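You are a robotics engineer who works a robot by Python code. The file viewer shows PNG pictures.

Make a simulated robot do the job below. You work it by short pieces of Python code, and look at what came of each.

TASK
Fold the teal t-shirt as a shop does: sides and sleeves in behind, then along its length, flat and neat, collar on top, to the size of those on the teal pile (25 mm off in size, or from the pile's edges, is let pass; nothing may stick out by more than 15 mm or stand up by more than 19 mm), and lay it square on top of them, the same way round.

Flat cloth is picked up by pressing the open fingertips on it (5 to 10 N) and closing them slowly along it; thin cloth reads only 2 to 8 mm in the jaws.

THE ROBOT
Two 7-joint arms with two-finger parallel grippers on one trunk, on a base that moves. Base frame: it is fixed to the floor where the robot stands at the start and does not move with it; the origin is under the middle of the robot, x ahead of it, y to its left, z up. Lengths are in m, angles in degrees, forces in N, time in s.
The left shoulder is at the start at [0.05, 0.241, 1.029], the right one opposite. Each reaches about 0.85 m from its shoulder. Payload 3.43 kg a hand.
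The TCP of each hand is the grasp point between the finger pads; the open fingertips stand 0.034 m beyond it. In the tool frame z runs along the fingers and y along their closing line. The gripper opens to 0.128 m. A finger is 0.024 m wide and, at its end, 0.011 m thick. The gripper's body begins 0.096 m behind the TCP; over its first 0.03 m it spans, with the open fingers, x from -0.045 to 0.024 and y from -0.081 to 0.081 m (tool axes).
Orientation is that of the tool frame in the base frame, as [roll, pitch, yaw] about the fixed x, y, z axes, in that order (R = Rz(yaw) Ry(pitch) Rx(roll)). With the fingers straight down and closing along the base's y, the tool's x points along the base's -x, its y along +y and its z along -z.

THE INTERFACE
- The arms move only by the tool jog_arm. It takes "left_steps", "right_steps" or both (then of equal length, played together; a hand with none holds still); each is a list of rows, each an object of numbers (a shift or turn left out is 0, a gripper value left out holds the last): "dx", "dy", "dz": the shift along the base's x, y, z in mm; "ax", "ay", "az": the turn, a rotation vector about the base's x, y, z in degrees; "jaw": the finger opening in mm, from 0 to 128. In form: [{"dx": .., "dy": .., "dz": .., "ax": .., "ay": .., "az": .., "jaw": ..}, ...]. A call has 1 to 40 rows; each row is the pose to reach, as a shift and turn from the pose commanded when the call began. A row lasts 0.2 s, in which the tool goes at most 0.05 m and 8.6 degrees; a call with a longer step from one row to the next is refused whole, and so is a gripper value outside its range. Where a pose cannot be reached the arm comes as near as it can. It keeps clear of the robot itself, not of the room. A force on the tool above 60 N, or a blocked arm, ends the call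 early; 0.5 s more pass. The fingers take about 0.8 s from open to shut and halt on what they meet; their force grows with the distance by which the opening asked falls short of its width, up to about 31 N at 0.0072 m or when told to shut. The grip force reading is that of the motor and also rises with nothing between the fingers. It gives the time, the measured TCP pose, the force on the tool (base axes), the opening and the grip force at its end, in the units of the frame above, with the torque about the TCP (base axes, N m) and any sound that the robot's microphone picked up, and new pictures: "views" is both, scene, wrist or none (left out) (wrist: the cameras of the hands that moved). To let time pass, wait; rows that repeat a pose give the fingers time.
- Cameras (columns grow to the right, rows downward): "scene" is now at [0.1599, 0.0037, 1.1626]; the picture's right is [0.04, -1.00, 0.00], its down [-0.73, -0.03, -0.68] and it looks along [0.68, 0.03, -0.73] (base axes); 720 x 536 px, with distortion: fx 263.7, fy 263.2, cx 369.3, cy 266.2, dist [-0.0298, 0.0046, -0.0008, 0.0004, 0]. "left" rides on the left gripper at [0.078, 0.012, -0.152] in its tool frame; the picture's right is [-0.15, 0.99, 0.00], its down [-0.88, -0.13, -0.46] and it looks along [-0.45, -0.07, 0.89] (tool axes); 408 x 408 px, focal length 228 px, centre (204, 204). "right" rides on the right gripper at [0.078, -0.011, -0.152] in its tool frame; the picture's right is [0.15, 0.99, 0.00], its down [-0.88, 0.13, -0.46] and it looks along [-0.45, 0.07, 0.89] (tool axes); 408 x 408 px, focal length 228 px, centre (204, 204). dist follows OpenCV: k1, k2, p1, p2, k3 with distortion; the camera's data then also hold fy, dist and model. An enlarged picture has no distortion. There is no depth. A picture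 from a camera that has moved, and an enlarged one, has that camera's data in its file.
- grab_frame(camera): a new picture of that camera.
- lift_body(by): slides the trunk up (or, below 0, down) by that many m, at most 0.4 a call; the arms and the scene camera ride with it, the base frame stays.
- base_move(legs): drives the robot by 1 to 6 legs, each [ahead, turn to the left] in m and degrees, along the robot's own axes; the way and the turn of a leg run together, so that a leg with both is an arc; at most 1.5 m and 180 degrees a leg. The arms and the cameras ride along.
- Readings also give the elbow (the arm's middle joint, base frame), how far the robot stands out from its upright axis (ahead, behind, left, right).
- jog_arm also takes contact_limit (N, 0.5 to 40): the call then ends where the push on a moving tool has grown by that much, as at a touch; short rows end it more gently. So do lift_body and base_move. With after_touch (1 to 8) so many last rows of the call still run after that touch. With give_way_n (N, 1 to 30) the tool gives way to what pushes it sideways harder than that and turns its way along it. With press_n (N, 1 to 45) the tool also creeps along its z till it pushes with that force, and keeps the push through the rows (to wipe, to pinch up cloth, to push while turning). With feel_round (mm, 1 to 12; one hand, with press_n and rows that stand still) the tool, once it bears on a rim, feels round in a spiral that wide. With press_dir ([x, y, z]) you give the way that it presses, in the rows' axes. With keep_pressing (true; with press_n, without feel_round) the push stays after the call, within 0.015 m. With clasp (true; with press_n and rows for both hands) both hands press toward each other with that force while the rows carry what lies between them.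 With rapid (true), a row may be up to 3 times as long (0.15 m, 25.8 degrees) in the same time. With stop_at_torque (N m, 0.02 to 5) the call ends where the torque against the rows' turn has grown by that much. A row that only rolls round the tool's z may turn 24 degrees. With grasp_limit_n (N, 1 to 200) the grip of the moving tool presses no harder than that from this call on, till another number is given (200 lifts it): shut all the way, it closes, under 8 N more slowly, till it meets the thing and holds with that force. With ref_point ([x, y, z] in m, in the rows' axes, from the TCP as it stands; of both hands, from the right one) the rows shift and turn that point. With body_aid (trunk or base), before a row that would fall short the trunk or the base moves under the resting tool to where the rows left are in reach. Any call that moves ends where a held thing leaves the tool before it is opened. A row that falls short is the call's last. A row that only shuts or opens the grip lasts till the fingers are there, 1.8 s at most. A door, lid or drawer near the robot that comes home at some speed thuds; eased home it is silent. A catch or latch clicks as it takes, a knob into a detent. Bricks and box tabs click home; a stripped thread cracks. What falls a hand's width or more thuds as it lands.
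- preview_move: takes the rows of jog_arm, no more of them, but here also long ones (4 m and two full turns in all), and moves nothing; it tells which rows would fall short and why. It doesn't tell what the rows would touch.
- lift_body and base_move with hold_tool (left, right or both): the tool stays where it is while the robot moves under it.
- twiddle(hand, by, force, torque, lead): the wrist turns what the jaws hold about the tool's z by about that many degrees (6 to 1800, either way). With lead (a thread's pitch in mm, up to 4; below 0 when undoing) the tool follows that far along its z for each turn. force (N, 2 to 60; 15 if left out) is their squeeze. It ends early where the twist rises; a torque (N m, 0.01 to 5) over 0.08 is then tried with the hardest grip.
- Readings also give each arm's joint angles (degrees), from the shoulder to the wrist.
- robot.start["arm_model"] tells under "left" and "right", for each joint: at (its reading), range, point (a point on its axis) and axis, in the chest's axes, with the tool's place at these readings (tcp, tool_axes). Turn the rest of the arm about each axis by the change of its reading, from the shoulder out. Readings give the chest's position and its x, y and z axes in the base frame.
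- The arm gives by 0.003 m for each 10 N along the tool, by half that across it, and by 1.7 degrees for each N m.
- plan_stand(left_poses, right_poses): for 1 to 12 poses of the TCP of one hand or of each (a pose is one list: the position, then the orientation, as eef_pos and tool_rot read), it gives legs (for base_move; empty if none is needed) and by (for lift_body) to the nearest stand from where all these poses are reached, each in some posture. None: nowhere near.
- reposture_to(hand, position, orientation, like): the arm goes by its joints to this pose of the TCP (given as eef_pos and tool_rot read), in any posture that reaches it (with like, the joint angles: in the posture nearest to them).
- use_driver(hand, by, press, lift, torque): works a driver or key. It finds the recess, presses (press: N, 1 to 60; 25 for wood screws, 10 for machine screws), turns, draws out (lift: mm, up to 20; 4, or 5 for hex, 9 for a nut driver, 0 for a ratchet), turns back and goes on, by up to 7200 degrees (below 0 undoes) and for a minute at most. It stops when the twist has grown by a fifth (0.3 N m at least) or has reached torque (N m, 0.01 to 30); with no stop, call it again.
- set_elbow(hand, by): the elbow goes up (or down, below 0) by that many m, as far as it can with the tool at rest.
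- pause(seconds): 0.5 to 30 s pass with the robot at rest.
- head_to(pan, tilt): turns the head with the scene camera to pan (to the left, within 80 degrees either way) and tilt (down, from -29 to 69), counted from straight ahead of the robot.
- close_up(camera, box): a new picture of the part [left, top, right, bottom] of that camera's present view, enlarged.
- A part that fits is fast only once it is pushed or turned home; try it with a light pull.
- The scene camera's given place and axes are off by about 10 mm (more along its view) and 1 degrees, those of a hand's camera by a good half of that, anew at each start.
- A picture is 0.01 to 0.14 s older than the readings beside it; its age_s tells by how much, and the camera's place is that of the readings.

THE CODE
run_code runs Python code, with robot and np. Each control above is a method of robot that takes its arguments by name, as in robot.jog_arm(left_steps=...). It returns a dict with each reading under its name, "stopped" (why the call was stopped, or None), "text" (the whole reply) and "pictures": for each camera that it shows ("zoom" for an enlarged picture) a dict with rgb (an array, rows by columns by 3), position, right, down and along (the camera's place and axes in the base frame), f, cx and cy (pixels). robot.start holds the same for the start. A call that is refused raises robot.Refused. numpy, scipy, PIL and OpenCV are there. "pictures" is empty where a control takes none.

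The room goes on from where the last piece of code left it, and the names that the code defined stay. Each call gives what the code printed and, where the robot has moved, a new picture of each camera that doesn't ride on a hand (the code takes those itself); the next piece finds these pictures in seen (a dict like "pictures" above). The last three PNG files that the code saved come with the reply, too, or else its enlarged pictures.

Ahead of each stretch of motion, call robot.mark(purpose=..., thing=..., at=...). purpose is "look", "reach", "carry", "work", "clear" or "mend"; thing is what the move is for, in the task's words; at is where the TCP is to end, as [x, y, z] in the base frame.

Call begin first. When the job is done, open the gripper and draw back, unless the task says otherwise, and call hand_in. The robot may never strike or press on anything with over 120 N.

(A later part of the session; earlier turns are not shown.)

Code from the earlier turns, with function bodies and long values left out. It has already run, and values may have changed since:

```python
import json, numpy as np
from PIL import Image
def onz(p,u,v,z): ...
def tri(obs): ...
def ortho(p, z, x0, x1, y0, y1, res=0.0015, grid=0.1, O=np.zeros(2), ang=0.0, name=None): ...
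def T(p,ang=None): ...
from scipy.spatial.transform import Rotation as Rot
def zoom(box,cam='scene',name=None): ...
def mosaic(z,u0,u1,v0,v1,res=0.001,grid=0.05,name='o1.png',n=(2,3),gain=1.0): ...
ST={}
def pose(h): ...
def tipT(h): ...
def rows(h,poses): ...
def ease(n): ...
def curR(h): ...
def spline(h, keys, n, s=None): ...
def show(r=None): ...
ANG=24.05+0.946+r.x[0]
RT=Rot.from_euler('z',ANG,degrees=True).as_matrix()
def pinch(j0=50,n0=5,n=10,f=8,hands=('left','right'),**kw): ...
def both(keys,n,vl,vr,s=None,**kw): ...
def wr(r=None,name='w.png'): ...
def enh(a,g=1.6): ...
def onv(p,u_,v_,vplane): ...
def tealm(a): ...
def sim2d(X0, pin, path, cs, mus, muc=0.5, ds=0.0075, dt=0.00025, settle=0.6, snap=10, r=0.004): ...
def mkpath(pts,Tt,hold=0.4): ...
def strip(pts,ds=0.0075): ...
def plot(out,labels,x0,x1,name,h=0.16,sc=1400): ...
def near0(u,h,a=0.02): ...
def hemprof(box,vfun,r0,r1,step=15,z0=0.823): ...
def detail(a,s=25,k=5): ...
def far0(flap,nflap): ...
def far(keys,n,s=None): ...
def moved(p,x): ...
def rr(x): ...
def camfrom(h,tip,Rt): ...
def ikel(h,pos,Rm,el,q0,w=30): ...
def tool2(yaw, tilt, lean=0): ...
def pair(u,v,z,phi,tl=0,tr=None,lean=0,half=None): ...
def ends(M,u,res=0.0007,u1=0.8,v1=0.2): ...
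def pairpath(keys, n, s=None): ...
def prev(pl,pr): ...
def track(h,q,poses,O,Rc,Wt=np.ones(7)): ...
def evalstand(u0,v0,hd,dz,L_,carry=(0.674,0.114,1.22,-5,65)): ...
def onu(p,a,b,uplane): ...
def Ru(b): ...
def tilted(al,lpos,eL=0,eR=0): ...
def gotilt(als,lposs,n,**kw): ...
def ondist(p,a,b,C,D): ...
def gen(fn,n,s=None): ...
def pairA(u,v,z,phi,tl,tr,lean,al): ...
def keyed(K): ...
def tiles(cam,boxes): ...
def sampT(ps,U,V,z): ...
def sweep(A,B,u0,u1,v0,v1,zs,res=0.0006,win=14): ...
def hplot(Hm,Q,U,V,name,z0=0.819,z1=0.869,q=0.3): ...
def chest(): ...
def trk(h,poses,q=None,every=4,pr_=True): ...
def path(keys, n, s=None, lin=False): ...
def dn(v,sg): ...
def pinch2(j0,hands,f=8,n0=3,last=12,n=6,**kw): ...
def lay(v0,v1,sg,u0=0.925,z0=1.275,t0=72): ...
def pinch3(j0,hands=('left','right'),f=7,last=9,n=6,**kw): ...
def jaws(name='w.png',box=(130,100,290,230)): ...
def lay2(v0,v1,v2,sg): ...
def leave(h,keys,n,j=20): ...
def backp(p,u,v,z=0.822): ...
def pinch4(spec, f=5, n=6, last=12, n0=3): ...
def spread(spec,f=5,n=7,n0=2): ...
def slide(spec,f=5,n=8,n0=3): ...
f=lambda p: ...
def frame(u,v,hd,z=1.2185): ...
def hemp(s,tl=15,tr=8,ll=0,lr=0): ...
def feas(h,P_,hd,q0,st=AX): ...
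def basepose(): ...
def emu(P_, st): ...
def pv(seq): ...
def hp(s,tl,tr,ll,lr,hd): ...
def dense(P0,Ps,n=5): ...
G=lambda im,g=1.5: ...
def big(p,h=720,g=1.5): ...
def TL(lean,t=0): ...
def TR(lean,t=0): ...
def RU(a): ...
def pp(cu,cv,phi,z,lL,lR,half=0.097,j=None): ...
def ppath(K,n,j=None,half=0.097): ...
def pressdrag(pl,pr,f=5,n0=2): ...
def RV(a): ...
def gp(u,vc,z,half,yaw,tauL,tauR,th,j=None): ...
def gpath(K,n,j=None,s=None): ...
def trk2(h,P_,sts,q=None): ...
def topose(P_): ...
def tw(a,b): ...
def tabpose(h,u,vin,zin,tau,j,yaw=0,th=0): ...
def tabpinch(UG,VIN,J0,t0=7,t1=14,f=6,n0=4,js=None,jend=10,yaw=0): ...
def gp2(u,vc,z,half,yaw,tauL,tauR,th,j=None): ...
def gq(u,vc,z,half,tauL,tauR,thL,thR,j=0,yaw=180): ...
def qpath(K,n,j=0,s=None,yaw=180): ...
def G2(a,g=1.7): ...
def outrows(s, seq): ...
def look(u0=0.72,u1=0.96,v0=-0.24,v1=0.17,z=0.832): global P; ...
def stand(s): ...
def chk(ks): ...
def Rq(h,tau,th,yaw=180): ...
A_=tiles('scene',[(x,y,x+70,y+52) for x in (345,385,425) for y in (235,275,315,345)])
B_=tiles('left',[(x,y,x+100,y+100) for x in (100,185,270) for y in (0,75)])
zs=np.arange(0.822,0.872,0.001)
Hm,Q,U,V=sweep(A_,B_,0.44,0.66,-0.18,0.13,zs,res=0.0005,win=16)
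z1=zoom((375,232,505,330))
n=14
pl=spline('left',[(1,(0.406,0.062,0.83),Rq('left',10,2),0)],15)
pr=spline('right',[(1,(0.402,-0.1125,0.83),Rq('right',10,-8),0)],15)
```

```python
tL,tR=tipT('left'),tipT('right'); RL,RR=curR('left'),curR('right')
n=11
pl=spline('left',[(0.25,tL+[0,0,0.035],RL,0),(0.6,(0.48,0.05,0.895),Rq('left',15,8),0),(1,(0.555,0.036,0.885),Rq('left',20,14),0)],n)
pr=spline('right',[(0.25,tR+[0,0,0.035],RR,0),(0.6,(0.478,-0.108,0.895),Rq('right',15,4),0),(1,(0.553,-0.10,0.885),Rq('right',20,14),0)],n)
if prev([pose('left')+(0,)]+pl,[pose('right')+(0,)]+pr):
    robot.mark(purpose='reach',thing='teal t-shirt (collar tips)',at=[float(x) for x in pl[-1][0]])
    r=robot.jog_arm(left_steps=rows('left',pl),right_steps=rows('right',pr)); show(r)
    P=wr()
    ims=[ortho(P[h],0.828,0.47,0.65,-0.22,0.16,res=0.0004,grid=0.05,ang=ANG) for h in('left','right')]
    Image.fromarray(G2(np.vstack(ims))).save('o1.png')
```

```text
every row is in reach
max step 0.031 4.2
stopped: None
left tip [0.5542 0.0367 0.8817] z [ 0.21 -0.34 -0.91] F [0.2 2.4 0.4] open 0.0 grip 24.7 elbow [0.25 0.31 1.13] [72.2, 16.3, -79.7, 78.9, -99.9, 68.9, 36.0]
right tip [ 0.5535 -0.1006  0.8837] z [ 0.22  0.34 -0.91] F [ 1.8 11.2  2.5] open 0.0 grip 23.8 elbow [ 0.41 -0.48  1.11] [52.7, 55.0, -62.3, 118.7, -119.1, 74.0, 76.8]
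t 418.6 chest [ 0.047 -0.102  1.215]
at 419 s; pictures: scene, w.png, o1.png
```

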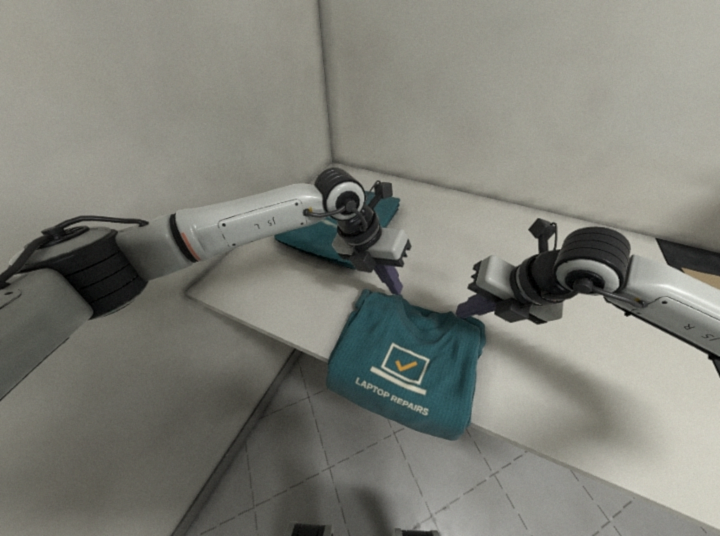

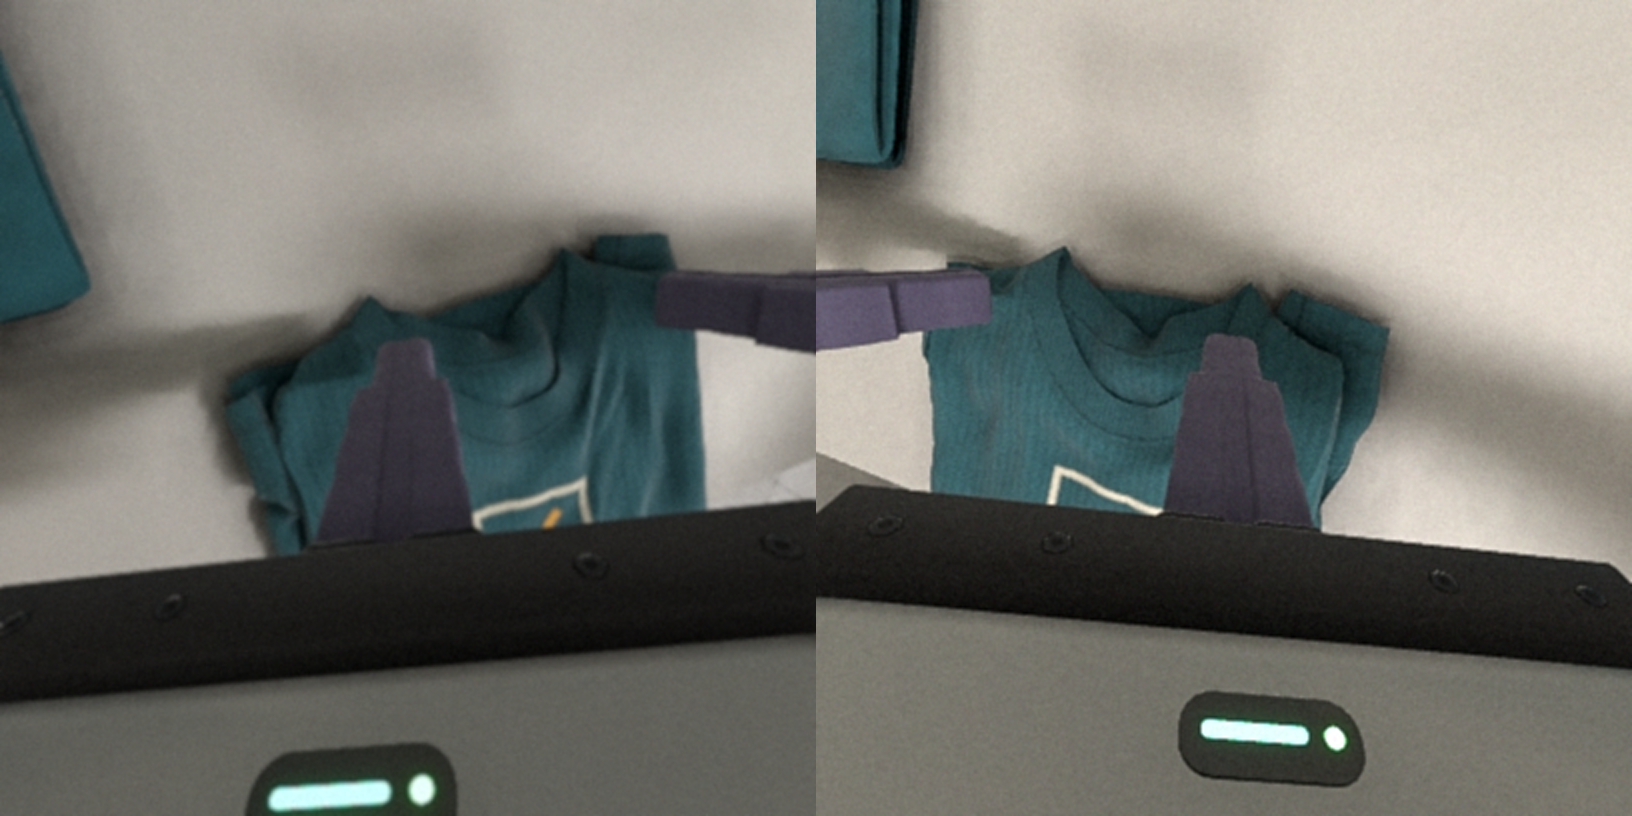

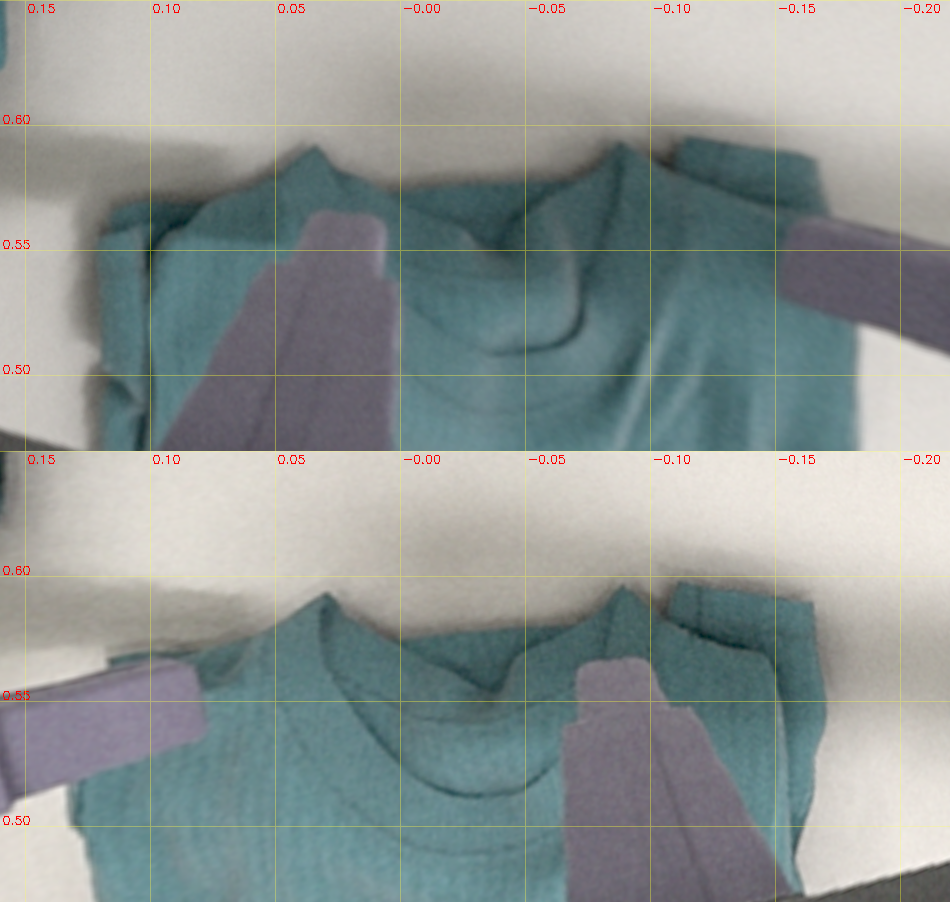

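```python
zLL=zoom((150,125,230,205),cam='left'); zLR=zoom((240,95,320,175),cam='left')
zRL=zoom((85,100,165,180),cam='right'); zRR=zoom((180,110,260,190),cam='right')
Image.fromarray(G2(np.vstack([np.hstack([zLL['rgb'],zLR['rgb']]),np.hstack([zRL['rgb'],zRR['rgb']])]),2.0)).resize((1224,1224),Image.LANCZOS).save('z.png')
```

```text
at 419 s; pictures: z.png
```

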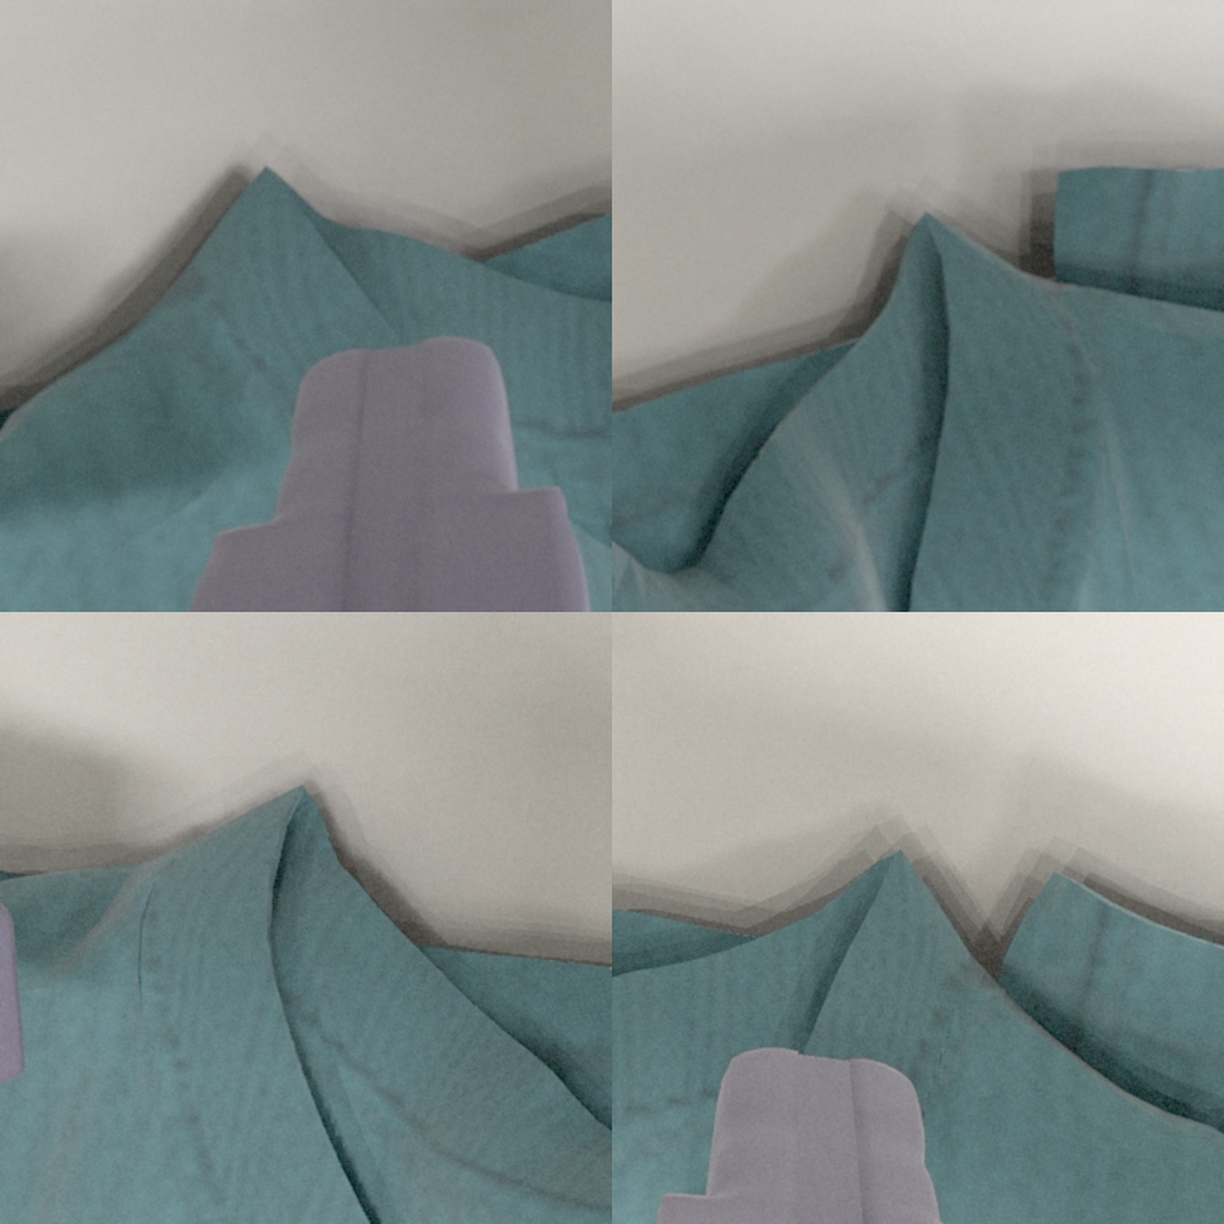

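```python
s_=408/612
def pt(im,x,y): return (im,(x%612)*s_,(y%612)*s_)
for nme,a,b in [('tipL',pt(zLL,266,166),pt(zRL,303,785)),('tipR',pt(zLR,927,212),pt(zRR,902,850)),('flap',pt(zLR,1058,171),pt(zRR,1056,873))]:
    X,e=tri([a,b]); print(nme,T(X).round(4),e,[T(onz(*q,X[2])).round(4) for q in (a,b)])
for nme,a in [('hem by L (Lcam)',pt(zLL,485,260)),('hem by L (Rcam)',pt(zRL,420,947)),('hem by R (Lcam)',pt(zLR,855,343)),('hem by R (Rcam)',pt(zRR,755,938))]:
    print(nme,T(onz(*a,0.822)).round(4))
```

```text
tipL [0.5936 0.032  0.8234] [0.0007, 0.0007] [array([0.5929, 0.032 , 0.8234]), array([0.5942, 0.032 , 0.8234])]
tipR [ 0.5956 -0.0897  0.8269] [0.0012, 0.0012] [array([ 0.5945, -0.0897,  0.8269]), array([ 0.5968, -0.0897,  0.8269])]
flap [ 0.5971 -0.1124  0.8298] [0.0011, 0.0011] [array([ 0.596 , -0.1124,  0.8298]), array([ 0.5981, -0.1125,  0.8298])]
hem by L (Lcam) [0.5724 0.0024 0.822 ]
hem by L (Rcam) [0.5737 0.0074 0.822 ]
hem by R (Lcam) [ 0.5774 -0.0767  0.822 ]
hem by R (Rcam) [ 0.58   -0.0694  0.822 ]
at 419 s; pictures: none, as the robot has not moved
```

```python
n=8
pl=spline('left',[(0.55,(0.586,0.025,0.86),Rq('left',20,7),0),(1,(0.5895,0.0235,0.832),Rq('left',20,5),0)],n)
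pr=spline('right',[(0.55,(0.592,-0.083,0.86),Rq('right',20,7),0),(1,(0.596,-0.0812,0.832),Rq('right',20,5),0)],n)
fl=spline('left',[(1,(0.65,0.038,0.828),Rq('left',20,17),0)],6); fr=spline('right',[(1,(0.65,-0.096,0.828),Rq('right',20,12),0)],6)
if prev([pose('left')+(0,)]+pl+fl[-1:],[pose('right')+(0,)]+pr+fr[-1:]):
    robot.mark(purpose='reach',thing='teal t-shirt (collar tips)',at=[float(x) for x in pl[-1][0]])
    r=robot.jog_arm(left_steps=rows('left',pl),right_steps=rows('right',pr)); show(r)
    jaws(name='z.png',box=(150,120,260,230))
```

```text
every row is in reach
max step 0.056 12.0
stopped: None
left tip [0.5893 0.023  0.8324] z [ 0.08 -0.34 -0.94] F [1.9 1.9 0.5] open 0.0 grip 23.6 elbow [0.29 0.23 1.12] [71.5, -0.1, -79.7, 47.1, -93.9, 72.1, 21.2]
right tip [ 0.5949 -0.0809  0.8322] z [ 0.08  0.35 -0.93] F [ 2.8 12.5  1.6] open 0.0 grip 23.9 elbow [ 0.43 -0.44  1.08] [52.8, 45.9, -62.7, 96.4, -110.3, 71.1, 63.3]
t 420.8 chest [ 0.047 -0.102  1.215]
at 421 s; pictures: scene, z.png
```

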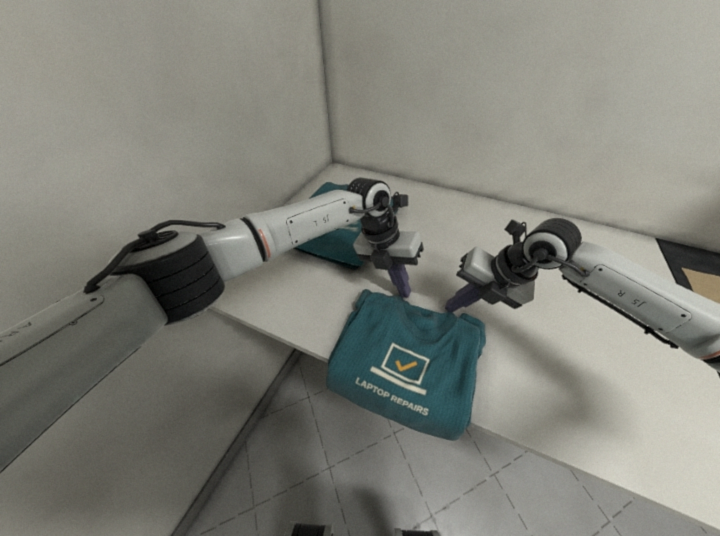

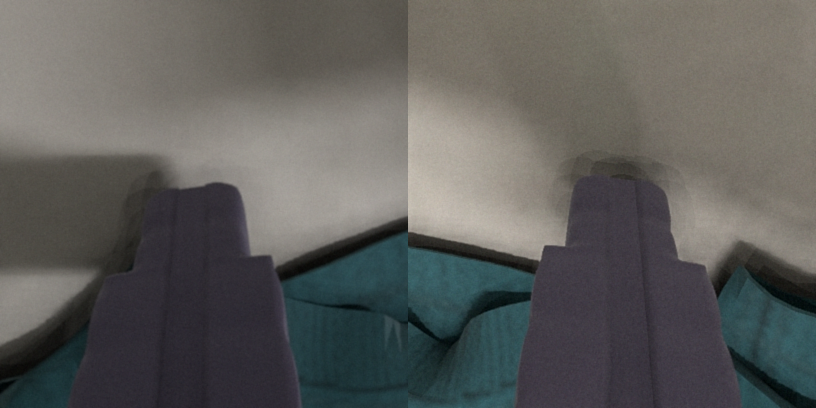

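```python
z0=zoom((375,275,485,335))
tL,tR=tipT('left'),tipT('right')
pl=spline('left',[(1,(tL[0]+0.022,tL[1]+0.002,0.828),Rq('left',20,10),0)],5)
pr=spline('right',[(1,(tR[0]+0.020,tR[1]-0.002,0.828),Rq('right',20,9),0)],5)
robot.mark(purpose='mend',thing='teal t-shirt (draw the collar half forward)',at=[float(x) for x in pl[-1][0]])
r=pressdrag(pl,pr,f=6,n0=7)
z1=zoom((375,275,485,335))
Image.fromarray(G2(np.hstack([z0['rgb'],z1['rgb']]),1.8)).save('z.png')
def wo(u0=0.47,u1=0.68,v0=-0.22,v1=0.16,z=0.826,res=0.0004):
    global P
    P={h:robot.grab_frame(camera=h)['pictures'][h] for h in('left','right')}
    ims=[ortho(P[h],z,u0,u1,v0,v1,res=res,grid=0.05,ang=ANG) for h in('left','right')]
    Image.fromarray(G2(np.vstack(ims))).save('o1.png')
wo()
```

```text
stopped: None
left tip [0.6104 0.0246 0.8266] z [ 0.16 -0.34 -0.93] F [-0.3  2.8  5.3] open 0.0 grip 24.0 elbow [0.29 0.22 1.12] [70.7, -0.7, -79.7, 45.1, -95.4, 67.3, 18.6]
right tip [ 0.6143 -0.0825  0.8268] z [ 0.14  0.35 -0.93] F [ 0.9 11.6  6.1] open 0.0 grip 24.2 elbow [ 0.43 -0.44  1.08] [52.5, 45.5, -63.2, 95.0, -113.9, 68.6, 62.3]
t 423.6 chest [ 0.045 -0.102  1.215]
at 424 s; pictures: scene, z.png, o1.png
```

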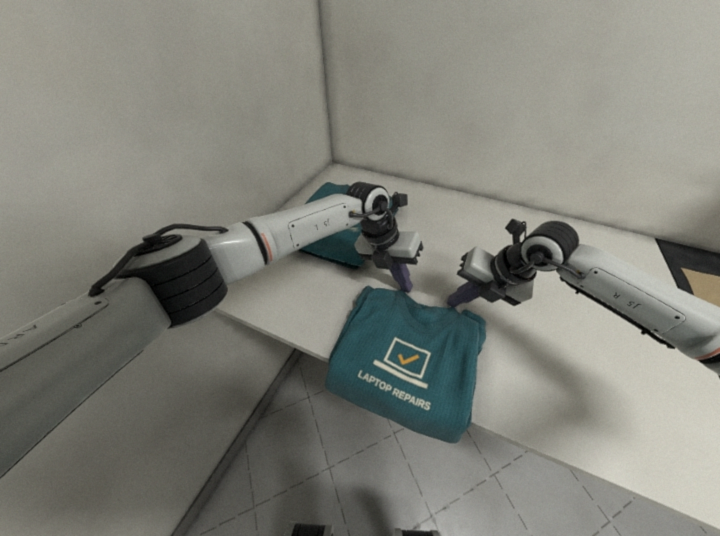

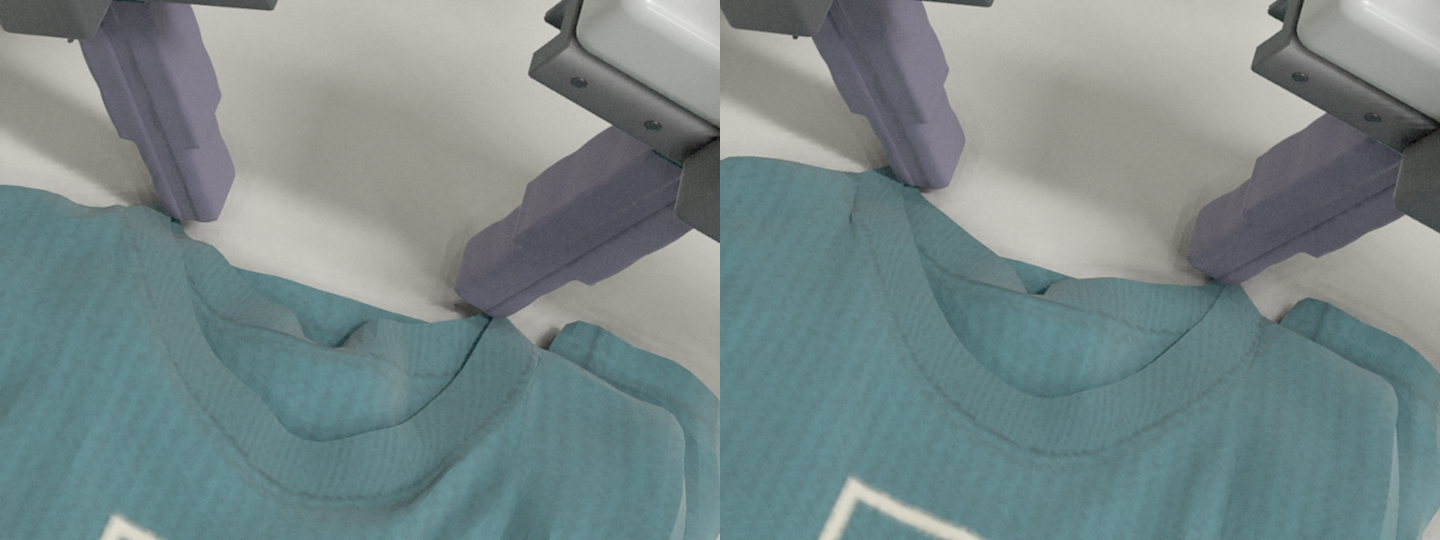

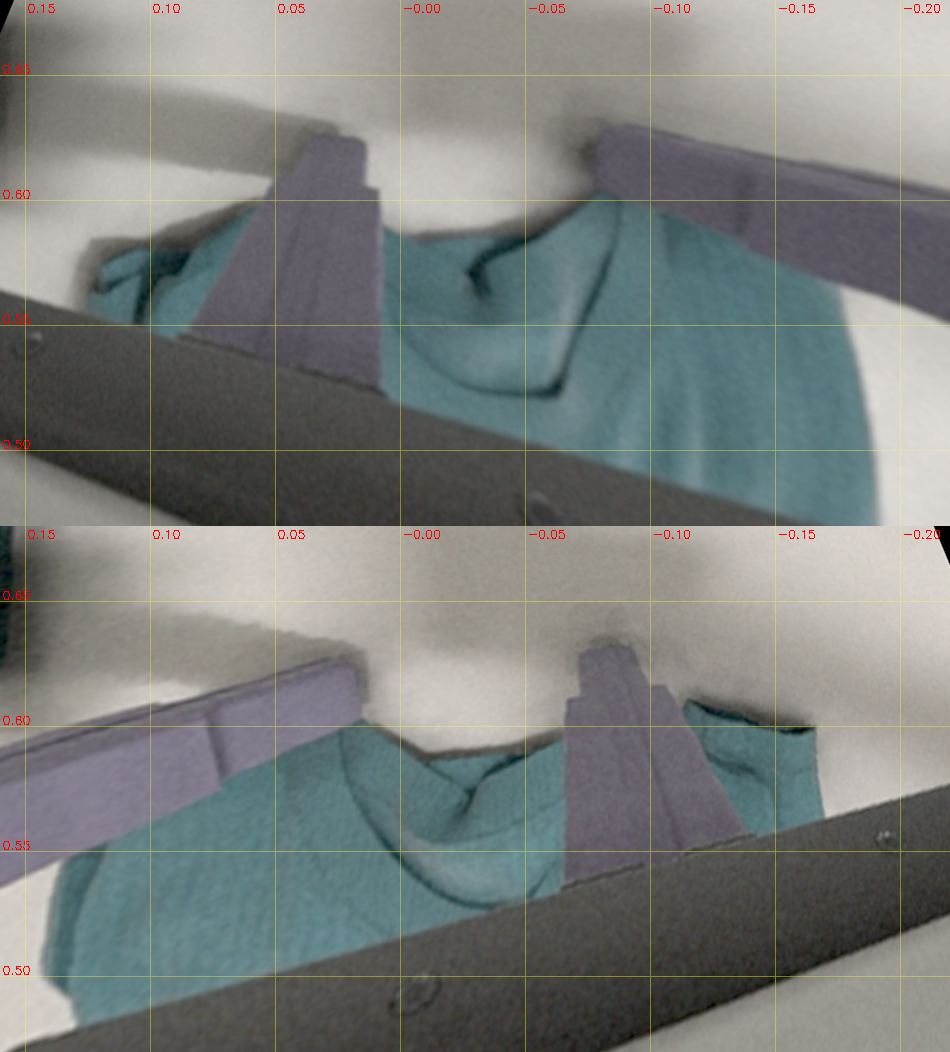

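```python
tL,tR=tipT('left'),tipT('right'); RL,RR=curR('left'),curR('right')
n=12
pl=spline('left',[(0.2,tL+[0,0.004,0.03],RL,0),(0.6,(0.53,0.085,0.89),Rq('left',20,6),0),(1,(0.445,0.108,0.88),Rq('left',20,0),0)],n)
pr=spline('right',[(0.2,tR+[0,-0.004,0.03],RR,0),(0.55,(0.605,-0.07,0.875),Rq('right',12,8),50),(1,(0.595,-0.029,0.872),Rq('right',0,6),116)],n)
if prev([pose('left')+(0,)]+pl,[pose('right')+(0,)]+pr):
    robot.mark(purpose='reach',thing='teal t-shirt (hem edge and collar tips)',at=[float(x) for x in pr[-1][0]])
    r=robot.jog_arm(left_steps=rows('left',pl),right_steps=rows('right',pr)); show(r)
    wo(0.38,0.66,res=0.0005); wr()
```

```text
every row is in reach
max step 0.034 2.7
stopped: None
left tip [0.4453 0.1088 0.8763] z [ 0.01 -0.34 -0.94] F [2.5 2.7 1.3] open 0.0 grip 24.4 elbow [0.2  0.37 1.13] [70.6, 32.3, -78.9, 93.5, -90.9, 78.7, 37.3]
right tip [ 0.5963 -0.0296  0.8696] z [ 0.11 -0.01 -0.99] F [ 1.3 12.9  0.4] open 0.1162 grip 0.0 elbow [ 0.47 -0.31  1.11] [67.9, 23.5, -71.0, 82.4, -117.7, 95.2, 74.9]
t 426.6 chest [ 0.047 -0.102  1.215]
at 427 s; pictures: scene, o1.png, w.png
```

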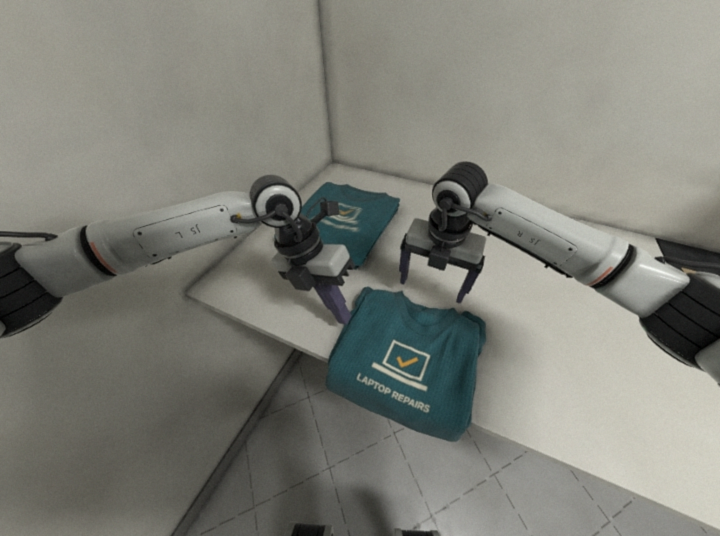

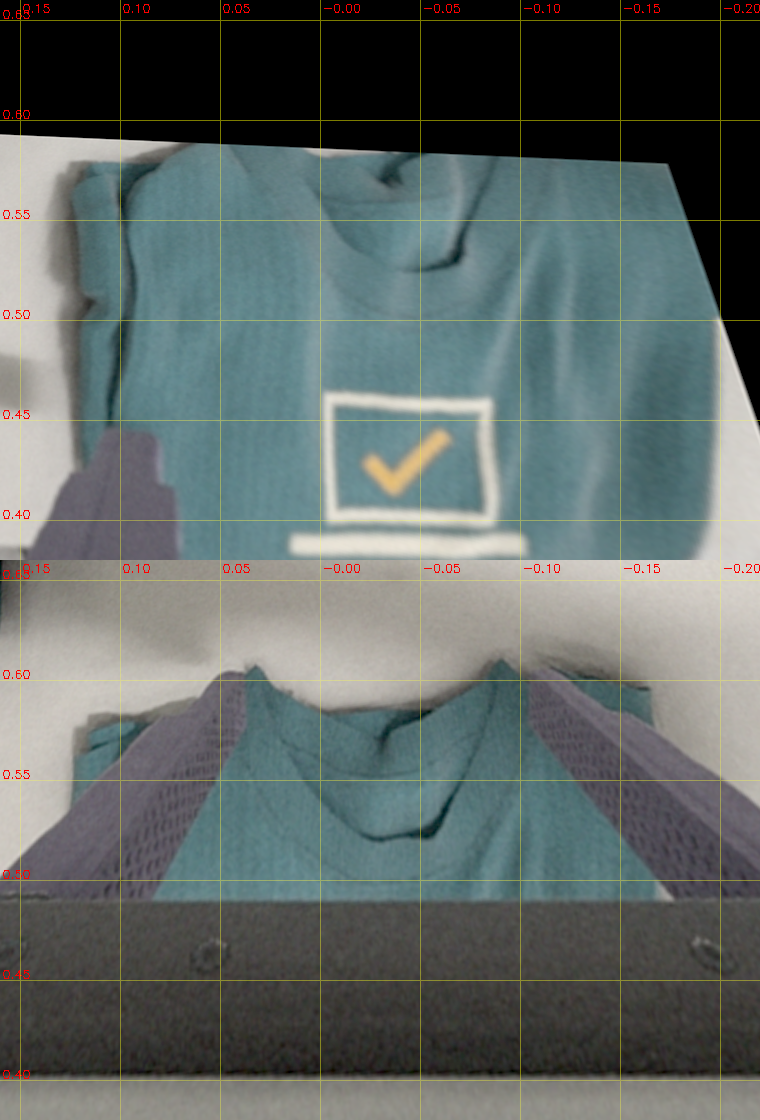

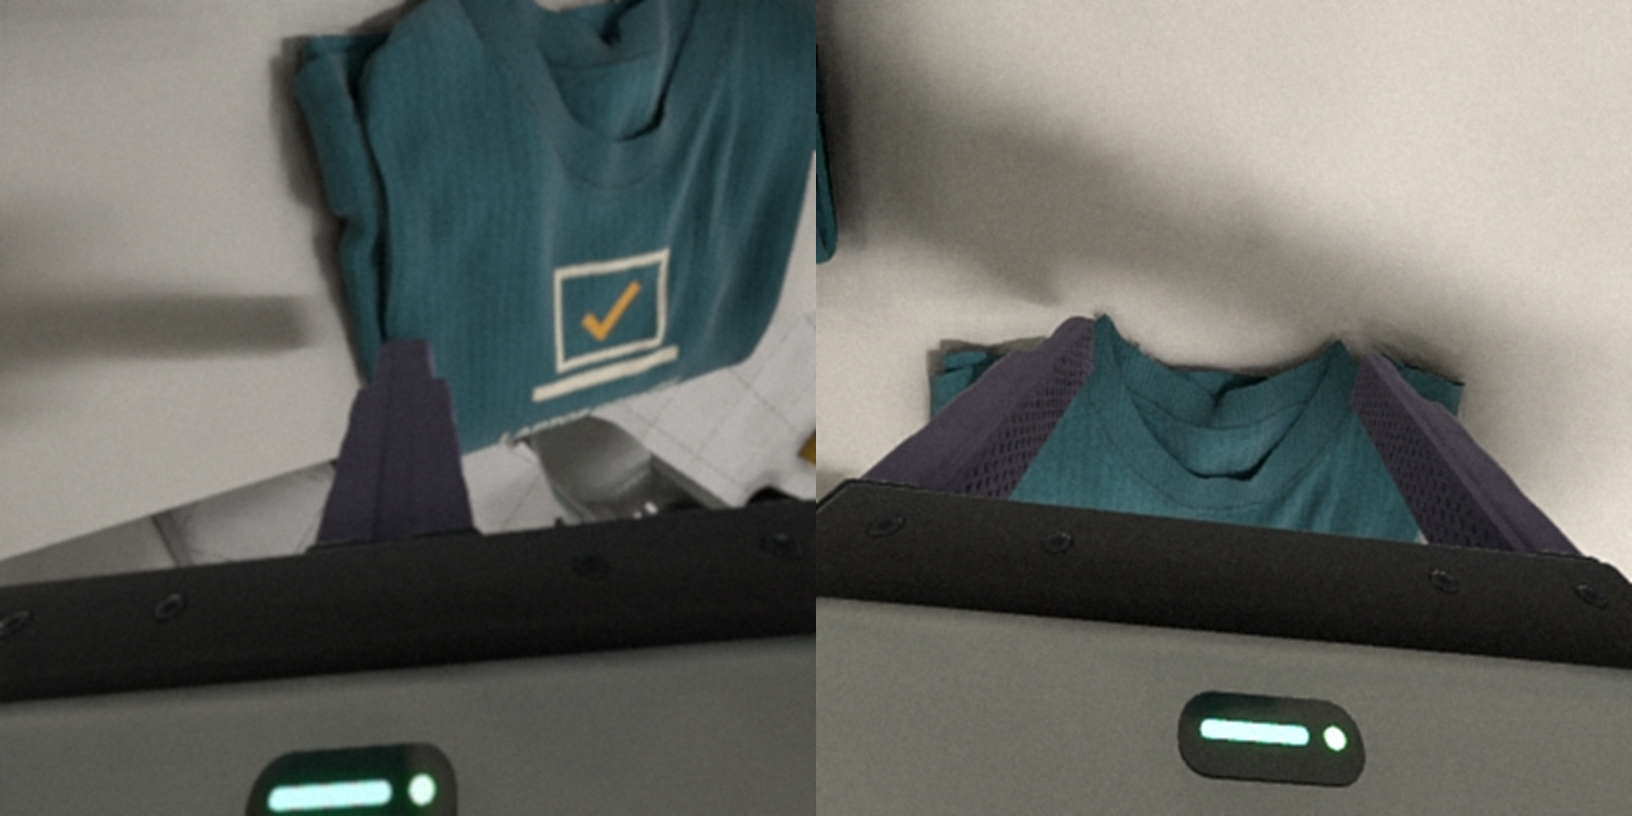

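```python
n=7
Rr=Rot.from_euler('z',1.6,degrees=True).as_matrix()@Rq('right',0,2)
pl=spline('left',[(0.45,(0.48,0.117,0.865),Rq('left',7,7),0),(1,(0.485,0.1165,0.829),Rq('left',3,9),0)],n)
pr=spline('right',[(0.45,(0.603,-0.0295,0.856),Rr,112),(1,(0.6035,-0.0295,0.827),Rr,112)],n)
if prev([pose('left')+(0,)]+pl,[pose('right')+(0,)]+pr):
    robot.mark(purpose='reach',thing='teal t-shirt (hem edge and collar tips)',at=[float(x) for x in pr[-1][0]])
    r=robot.jog_arm(left_steps=rows('left',pl),right_steps=rows('right',pr)); show(r)
    print(ST['right_moment'],curR('right')[:,1])
    z0=zoom((345,275,490,370)); Image.fromarray(G2(z0['rgb'],1.8)).save('z.png'); wr()
```

```text
every row is in reach
max step 0.013 5.4
stopped: None
left tip [0.4854 0.1159 0.8291] z [ 0.15 -0.05 -0.99] F [ 1.5  0.5 -0.1] open 0.0 grip 24.3 elbow [0.23 0.34 1.13] [72.1, 23.5, -88.1, 91.7, -111.1, 77.3, 48.2]
right tip [ 0.603  -0.0296  0.8264] z [ 0.03  0.   -1.  ] F [ 0.8 11.   0.8] open 0.1123 grip 0.0 elbow [ 0.47 -0.3   1.1 ] [65.3, 21.5, -71.5, 73.1, -116.1, 90.5, 66.7]
t 428.3 chest [ 0.047 -0.102  1.215]
[-1.9, -0.59, 0.34] [ 0.02988211 -0.99955191 -0.00174437]
at 428 s; pictures: scene, z.png, w.png
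```

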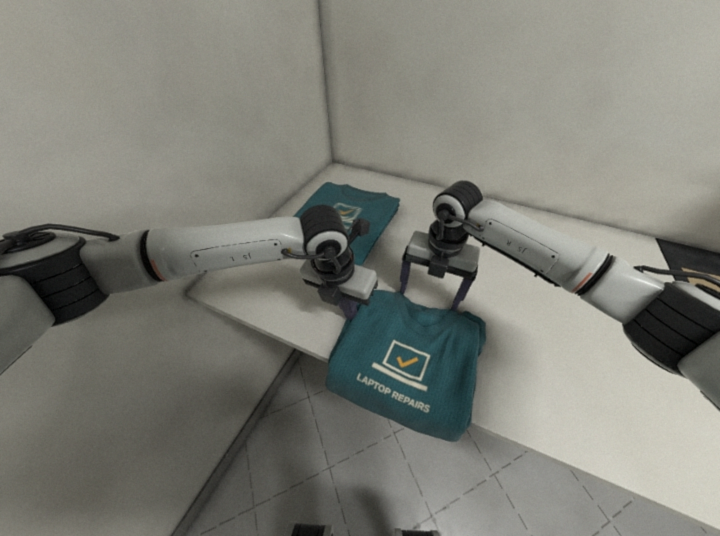

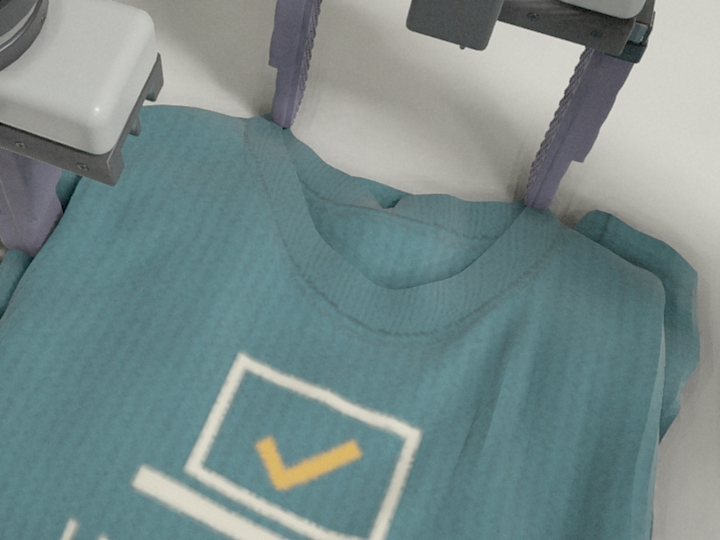

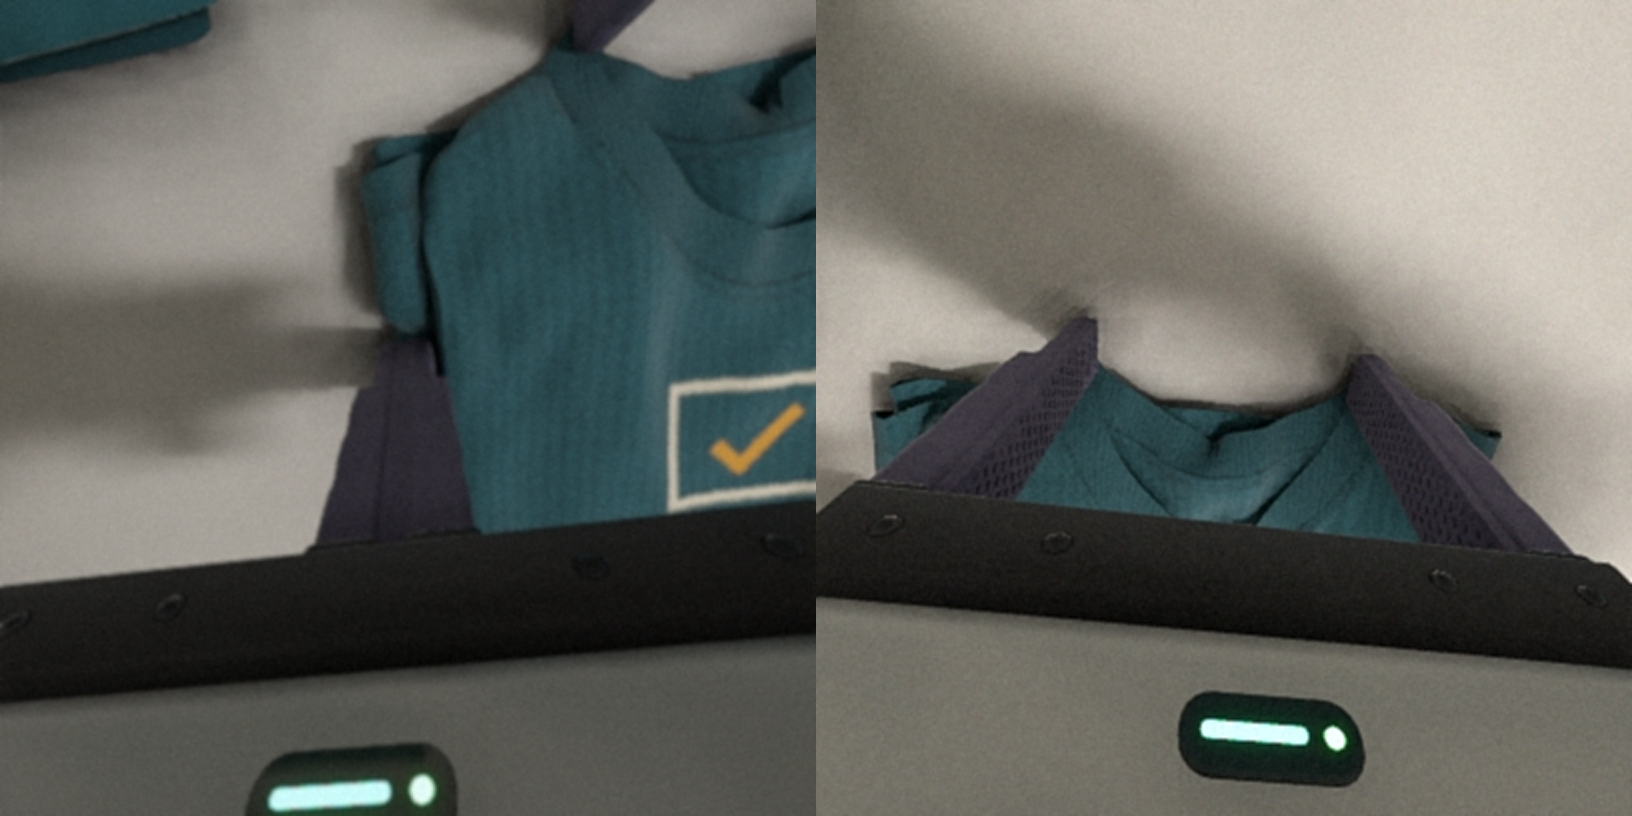

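```python
def pull(du,j0,j1,n=7,n0=5,f=9):
    rr=[dict(jaw=float(j0))]*n0
    for k in ease(n):
        d=RT@np.array([du*k*1000,0,0]); rr.append(dict(dx=float(d[0]),dy=float(d[1]),jaw=float(j0+(j1-j0)*k)))
    r=robot.jog_arm(left_steps=[dict(dx=0.)]*len(rr),right_steps=rr,press_n=f,press_dir=[0,0,-1]); show(r); print(ST['right_moment'])
robot.mark(purpose='mend',thing='teal t-shirt (draw the collar half forward)',at=[float(x) for x in np.array(ST['right_eef_pos'])+RT@[0.025,0,0]])
pull(0.025,112,112)
z1=zoom((325,275,500,450)); Image.fromarray(G2(z1['rgb'],1.8)).save('z.png'); wo(0.42,0.68,res=0.0005)
```

```text
stopped: None
left tip [0.4852 0.1157 0.8241] z [ 0.15 -0.05 -0.99] F [2.9 1.9 9.6] open 0.0 grip 24.4 elbow [0.23 0.34 1.12] [71.6, 23.3, -88.3, 91.2, -111.6, 76.6, 48.0]
right tip [ 0.6263 -0.0293  0.8223] z [ 0.03 -0.   -1.  ] F [-2.3 11.6  9. ] open 0.1123 grip 0.0 elbow [ 0.47 -0.29  1.1 ] [66.6, 18.9, -71.6, 64.6, -115.8, 88.9, 61.5]
t 431.1 chest [ 0.045 -0.102  1.215]
[-2.38, -0.77, 0.2]
at 431 s; pictures: scene, z.png, o1.png
```

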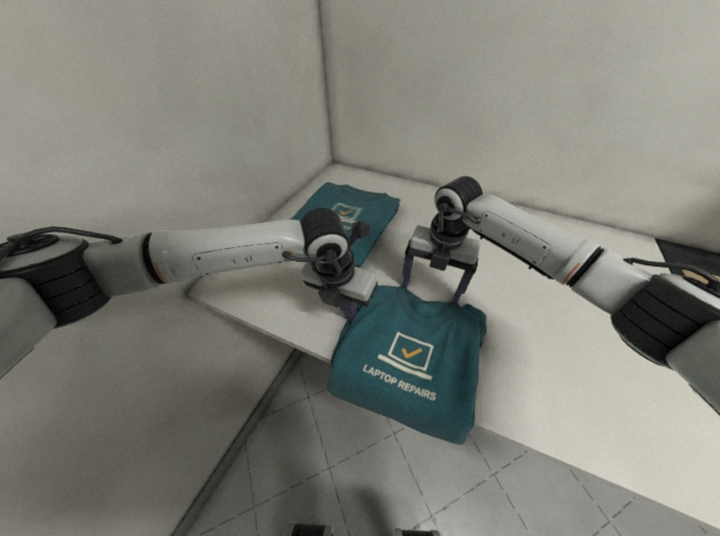

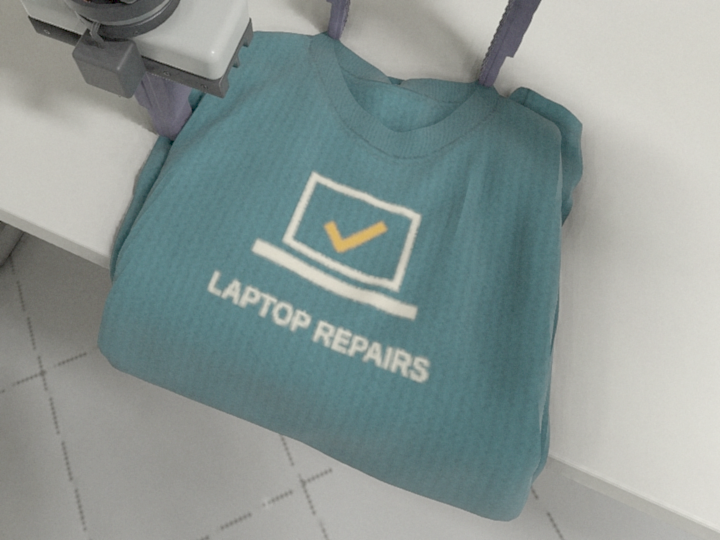

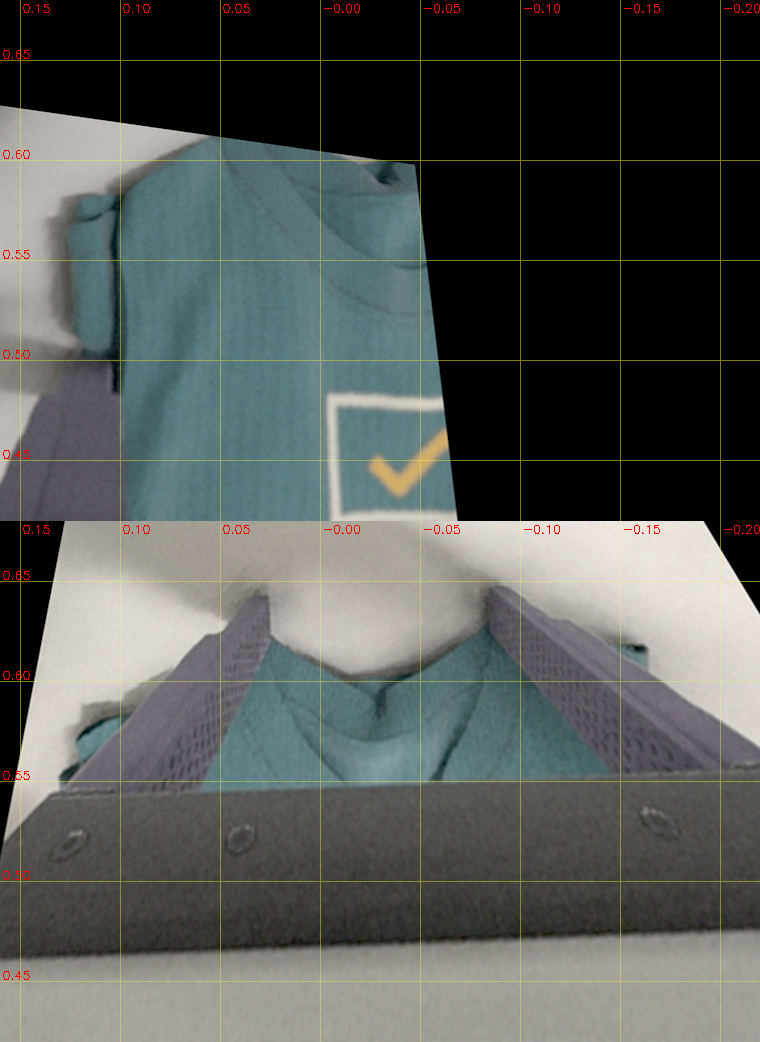

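```python
robot.mark(purpose='mend',thing='teal t-shirt (draw the collar half forward)',at=[float(x) for x in np.array(ST['right_eef_pos'])+RT@[0.024,0,0]])
pull(0.024,112,112,n0=1)
z1=zoom((325,265,510,450)); Image.fromarray(G2(z1['rgb'],1.8)).resize((1080,810),Image.LANCZOS).save('z.png'); wo(0.42,0.70,res=0.0005)
_=mosaic(0.835,0.33,0.72,-0.22,0.17,res=0.0005,gain=1.7,name='o2.png')
```

```text
stopped: None
left tip [0.4852 0.1157 0.8241] z [ 0.15 -0.05 -0.99] F [2.7 1.8 8.6] open 0.0 grip 24.3 elbow [0.23 0.34 1.12] [71.6, 23.3, -88.3, 91.2, -111.6, 76.6, 48.0]
right tip [ 0.6507 -0.0291  0.8218] z [ 0.03  0.   -1.  ] F [-2.3 11.2  8.3] open 0.1123 grip 0.1 elbow [ 0.47 -0.27  1.11] [68.2, 16.3, -71.3, 56.3, -115.3, 87.2, 56.1]
t 433.3 chest [ 0.045 -0.102  1.215]
[-2.23, -0.67, 0.26]
at 433 s; pictures: scene, z.png, o1.png, o2.png
```

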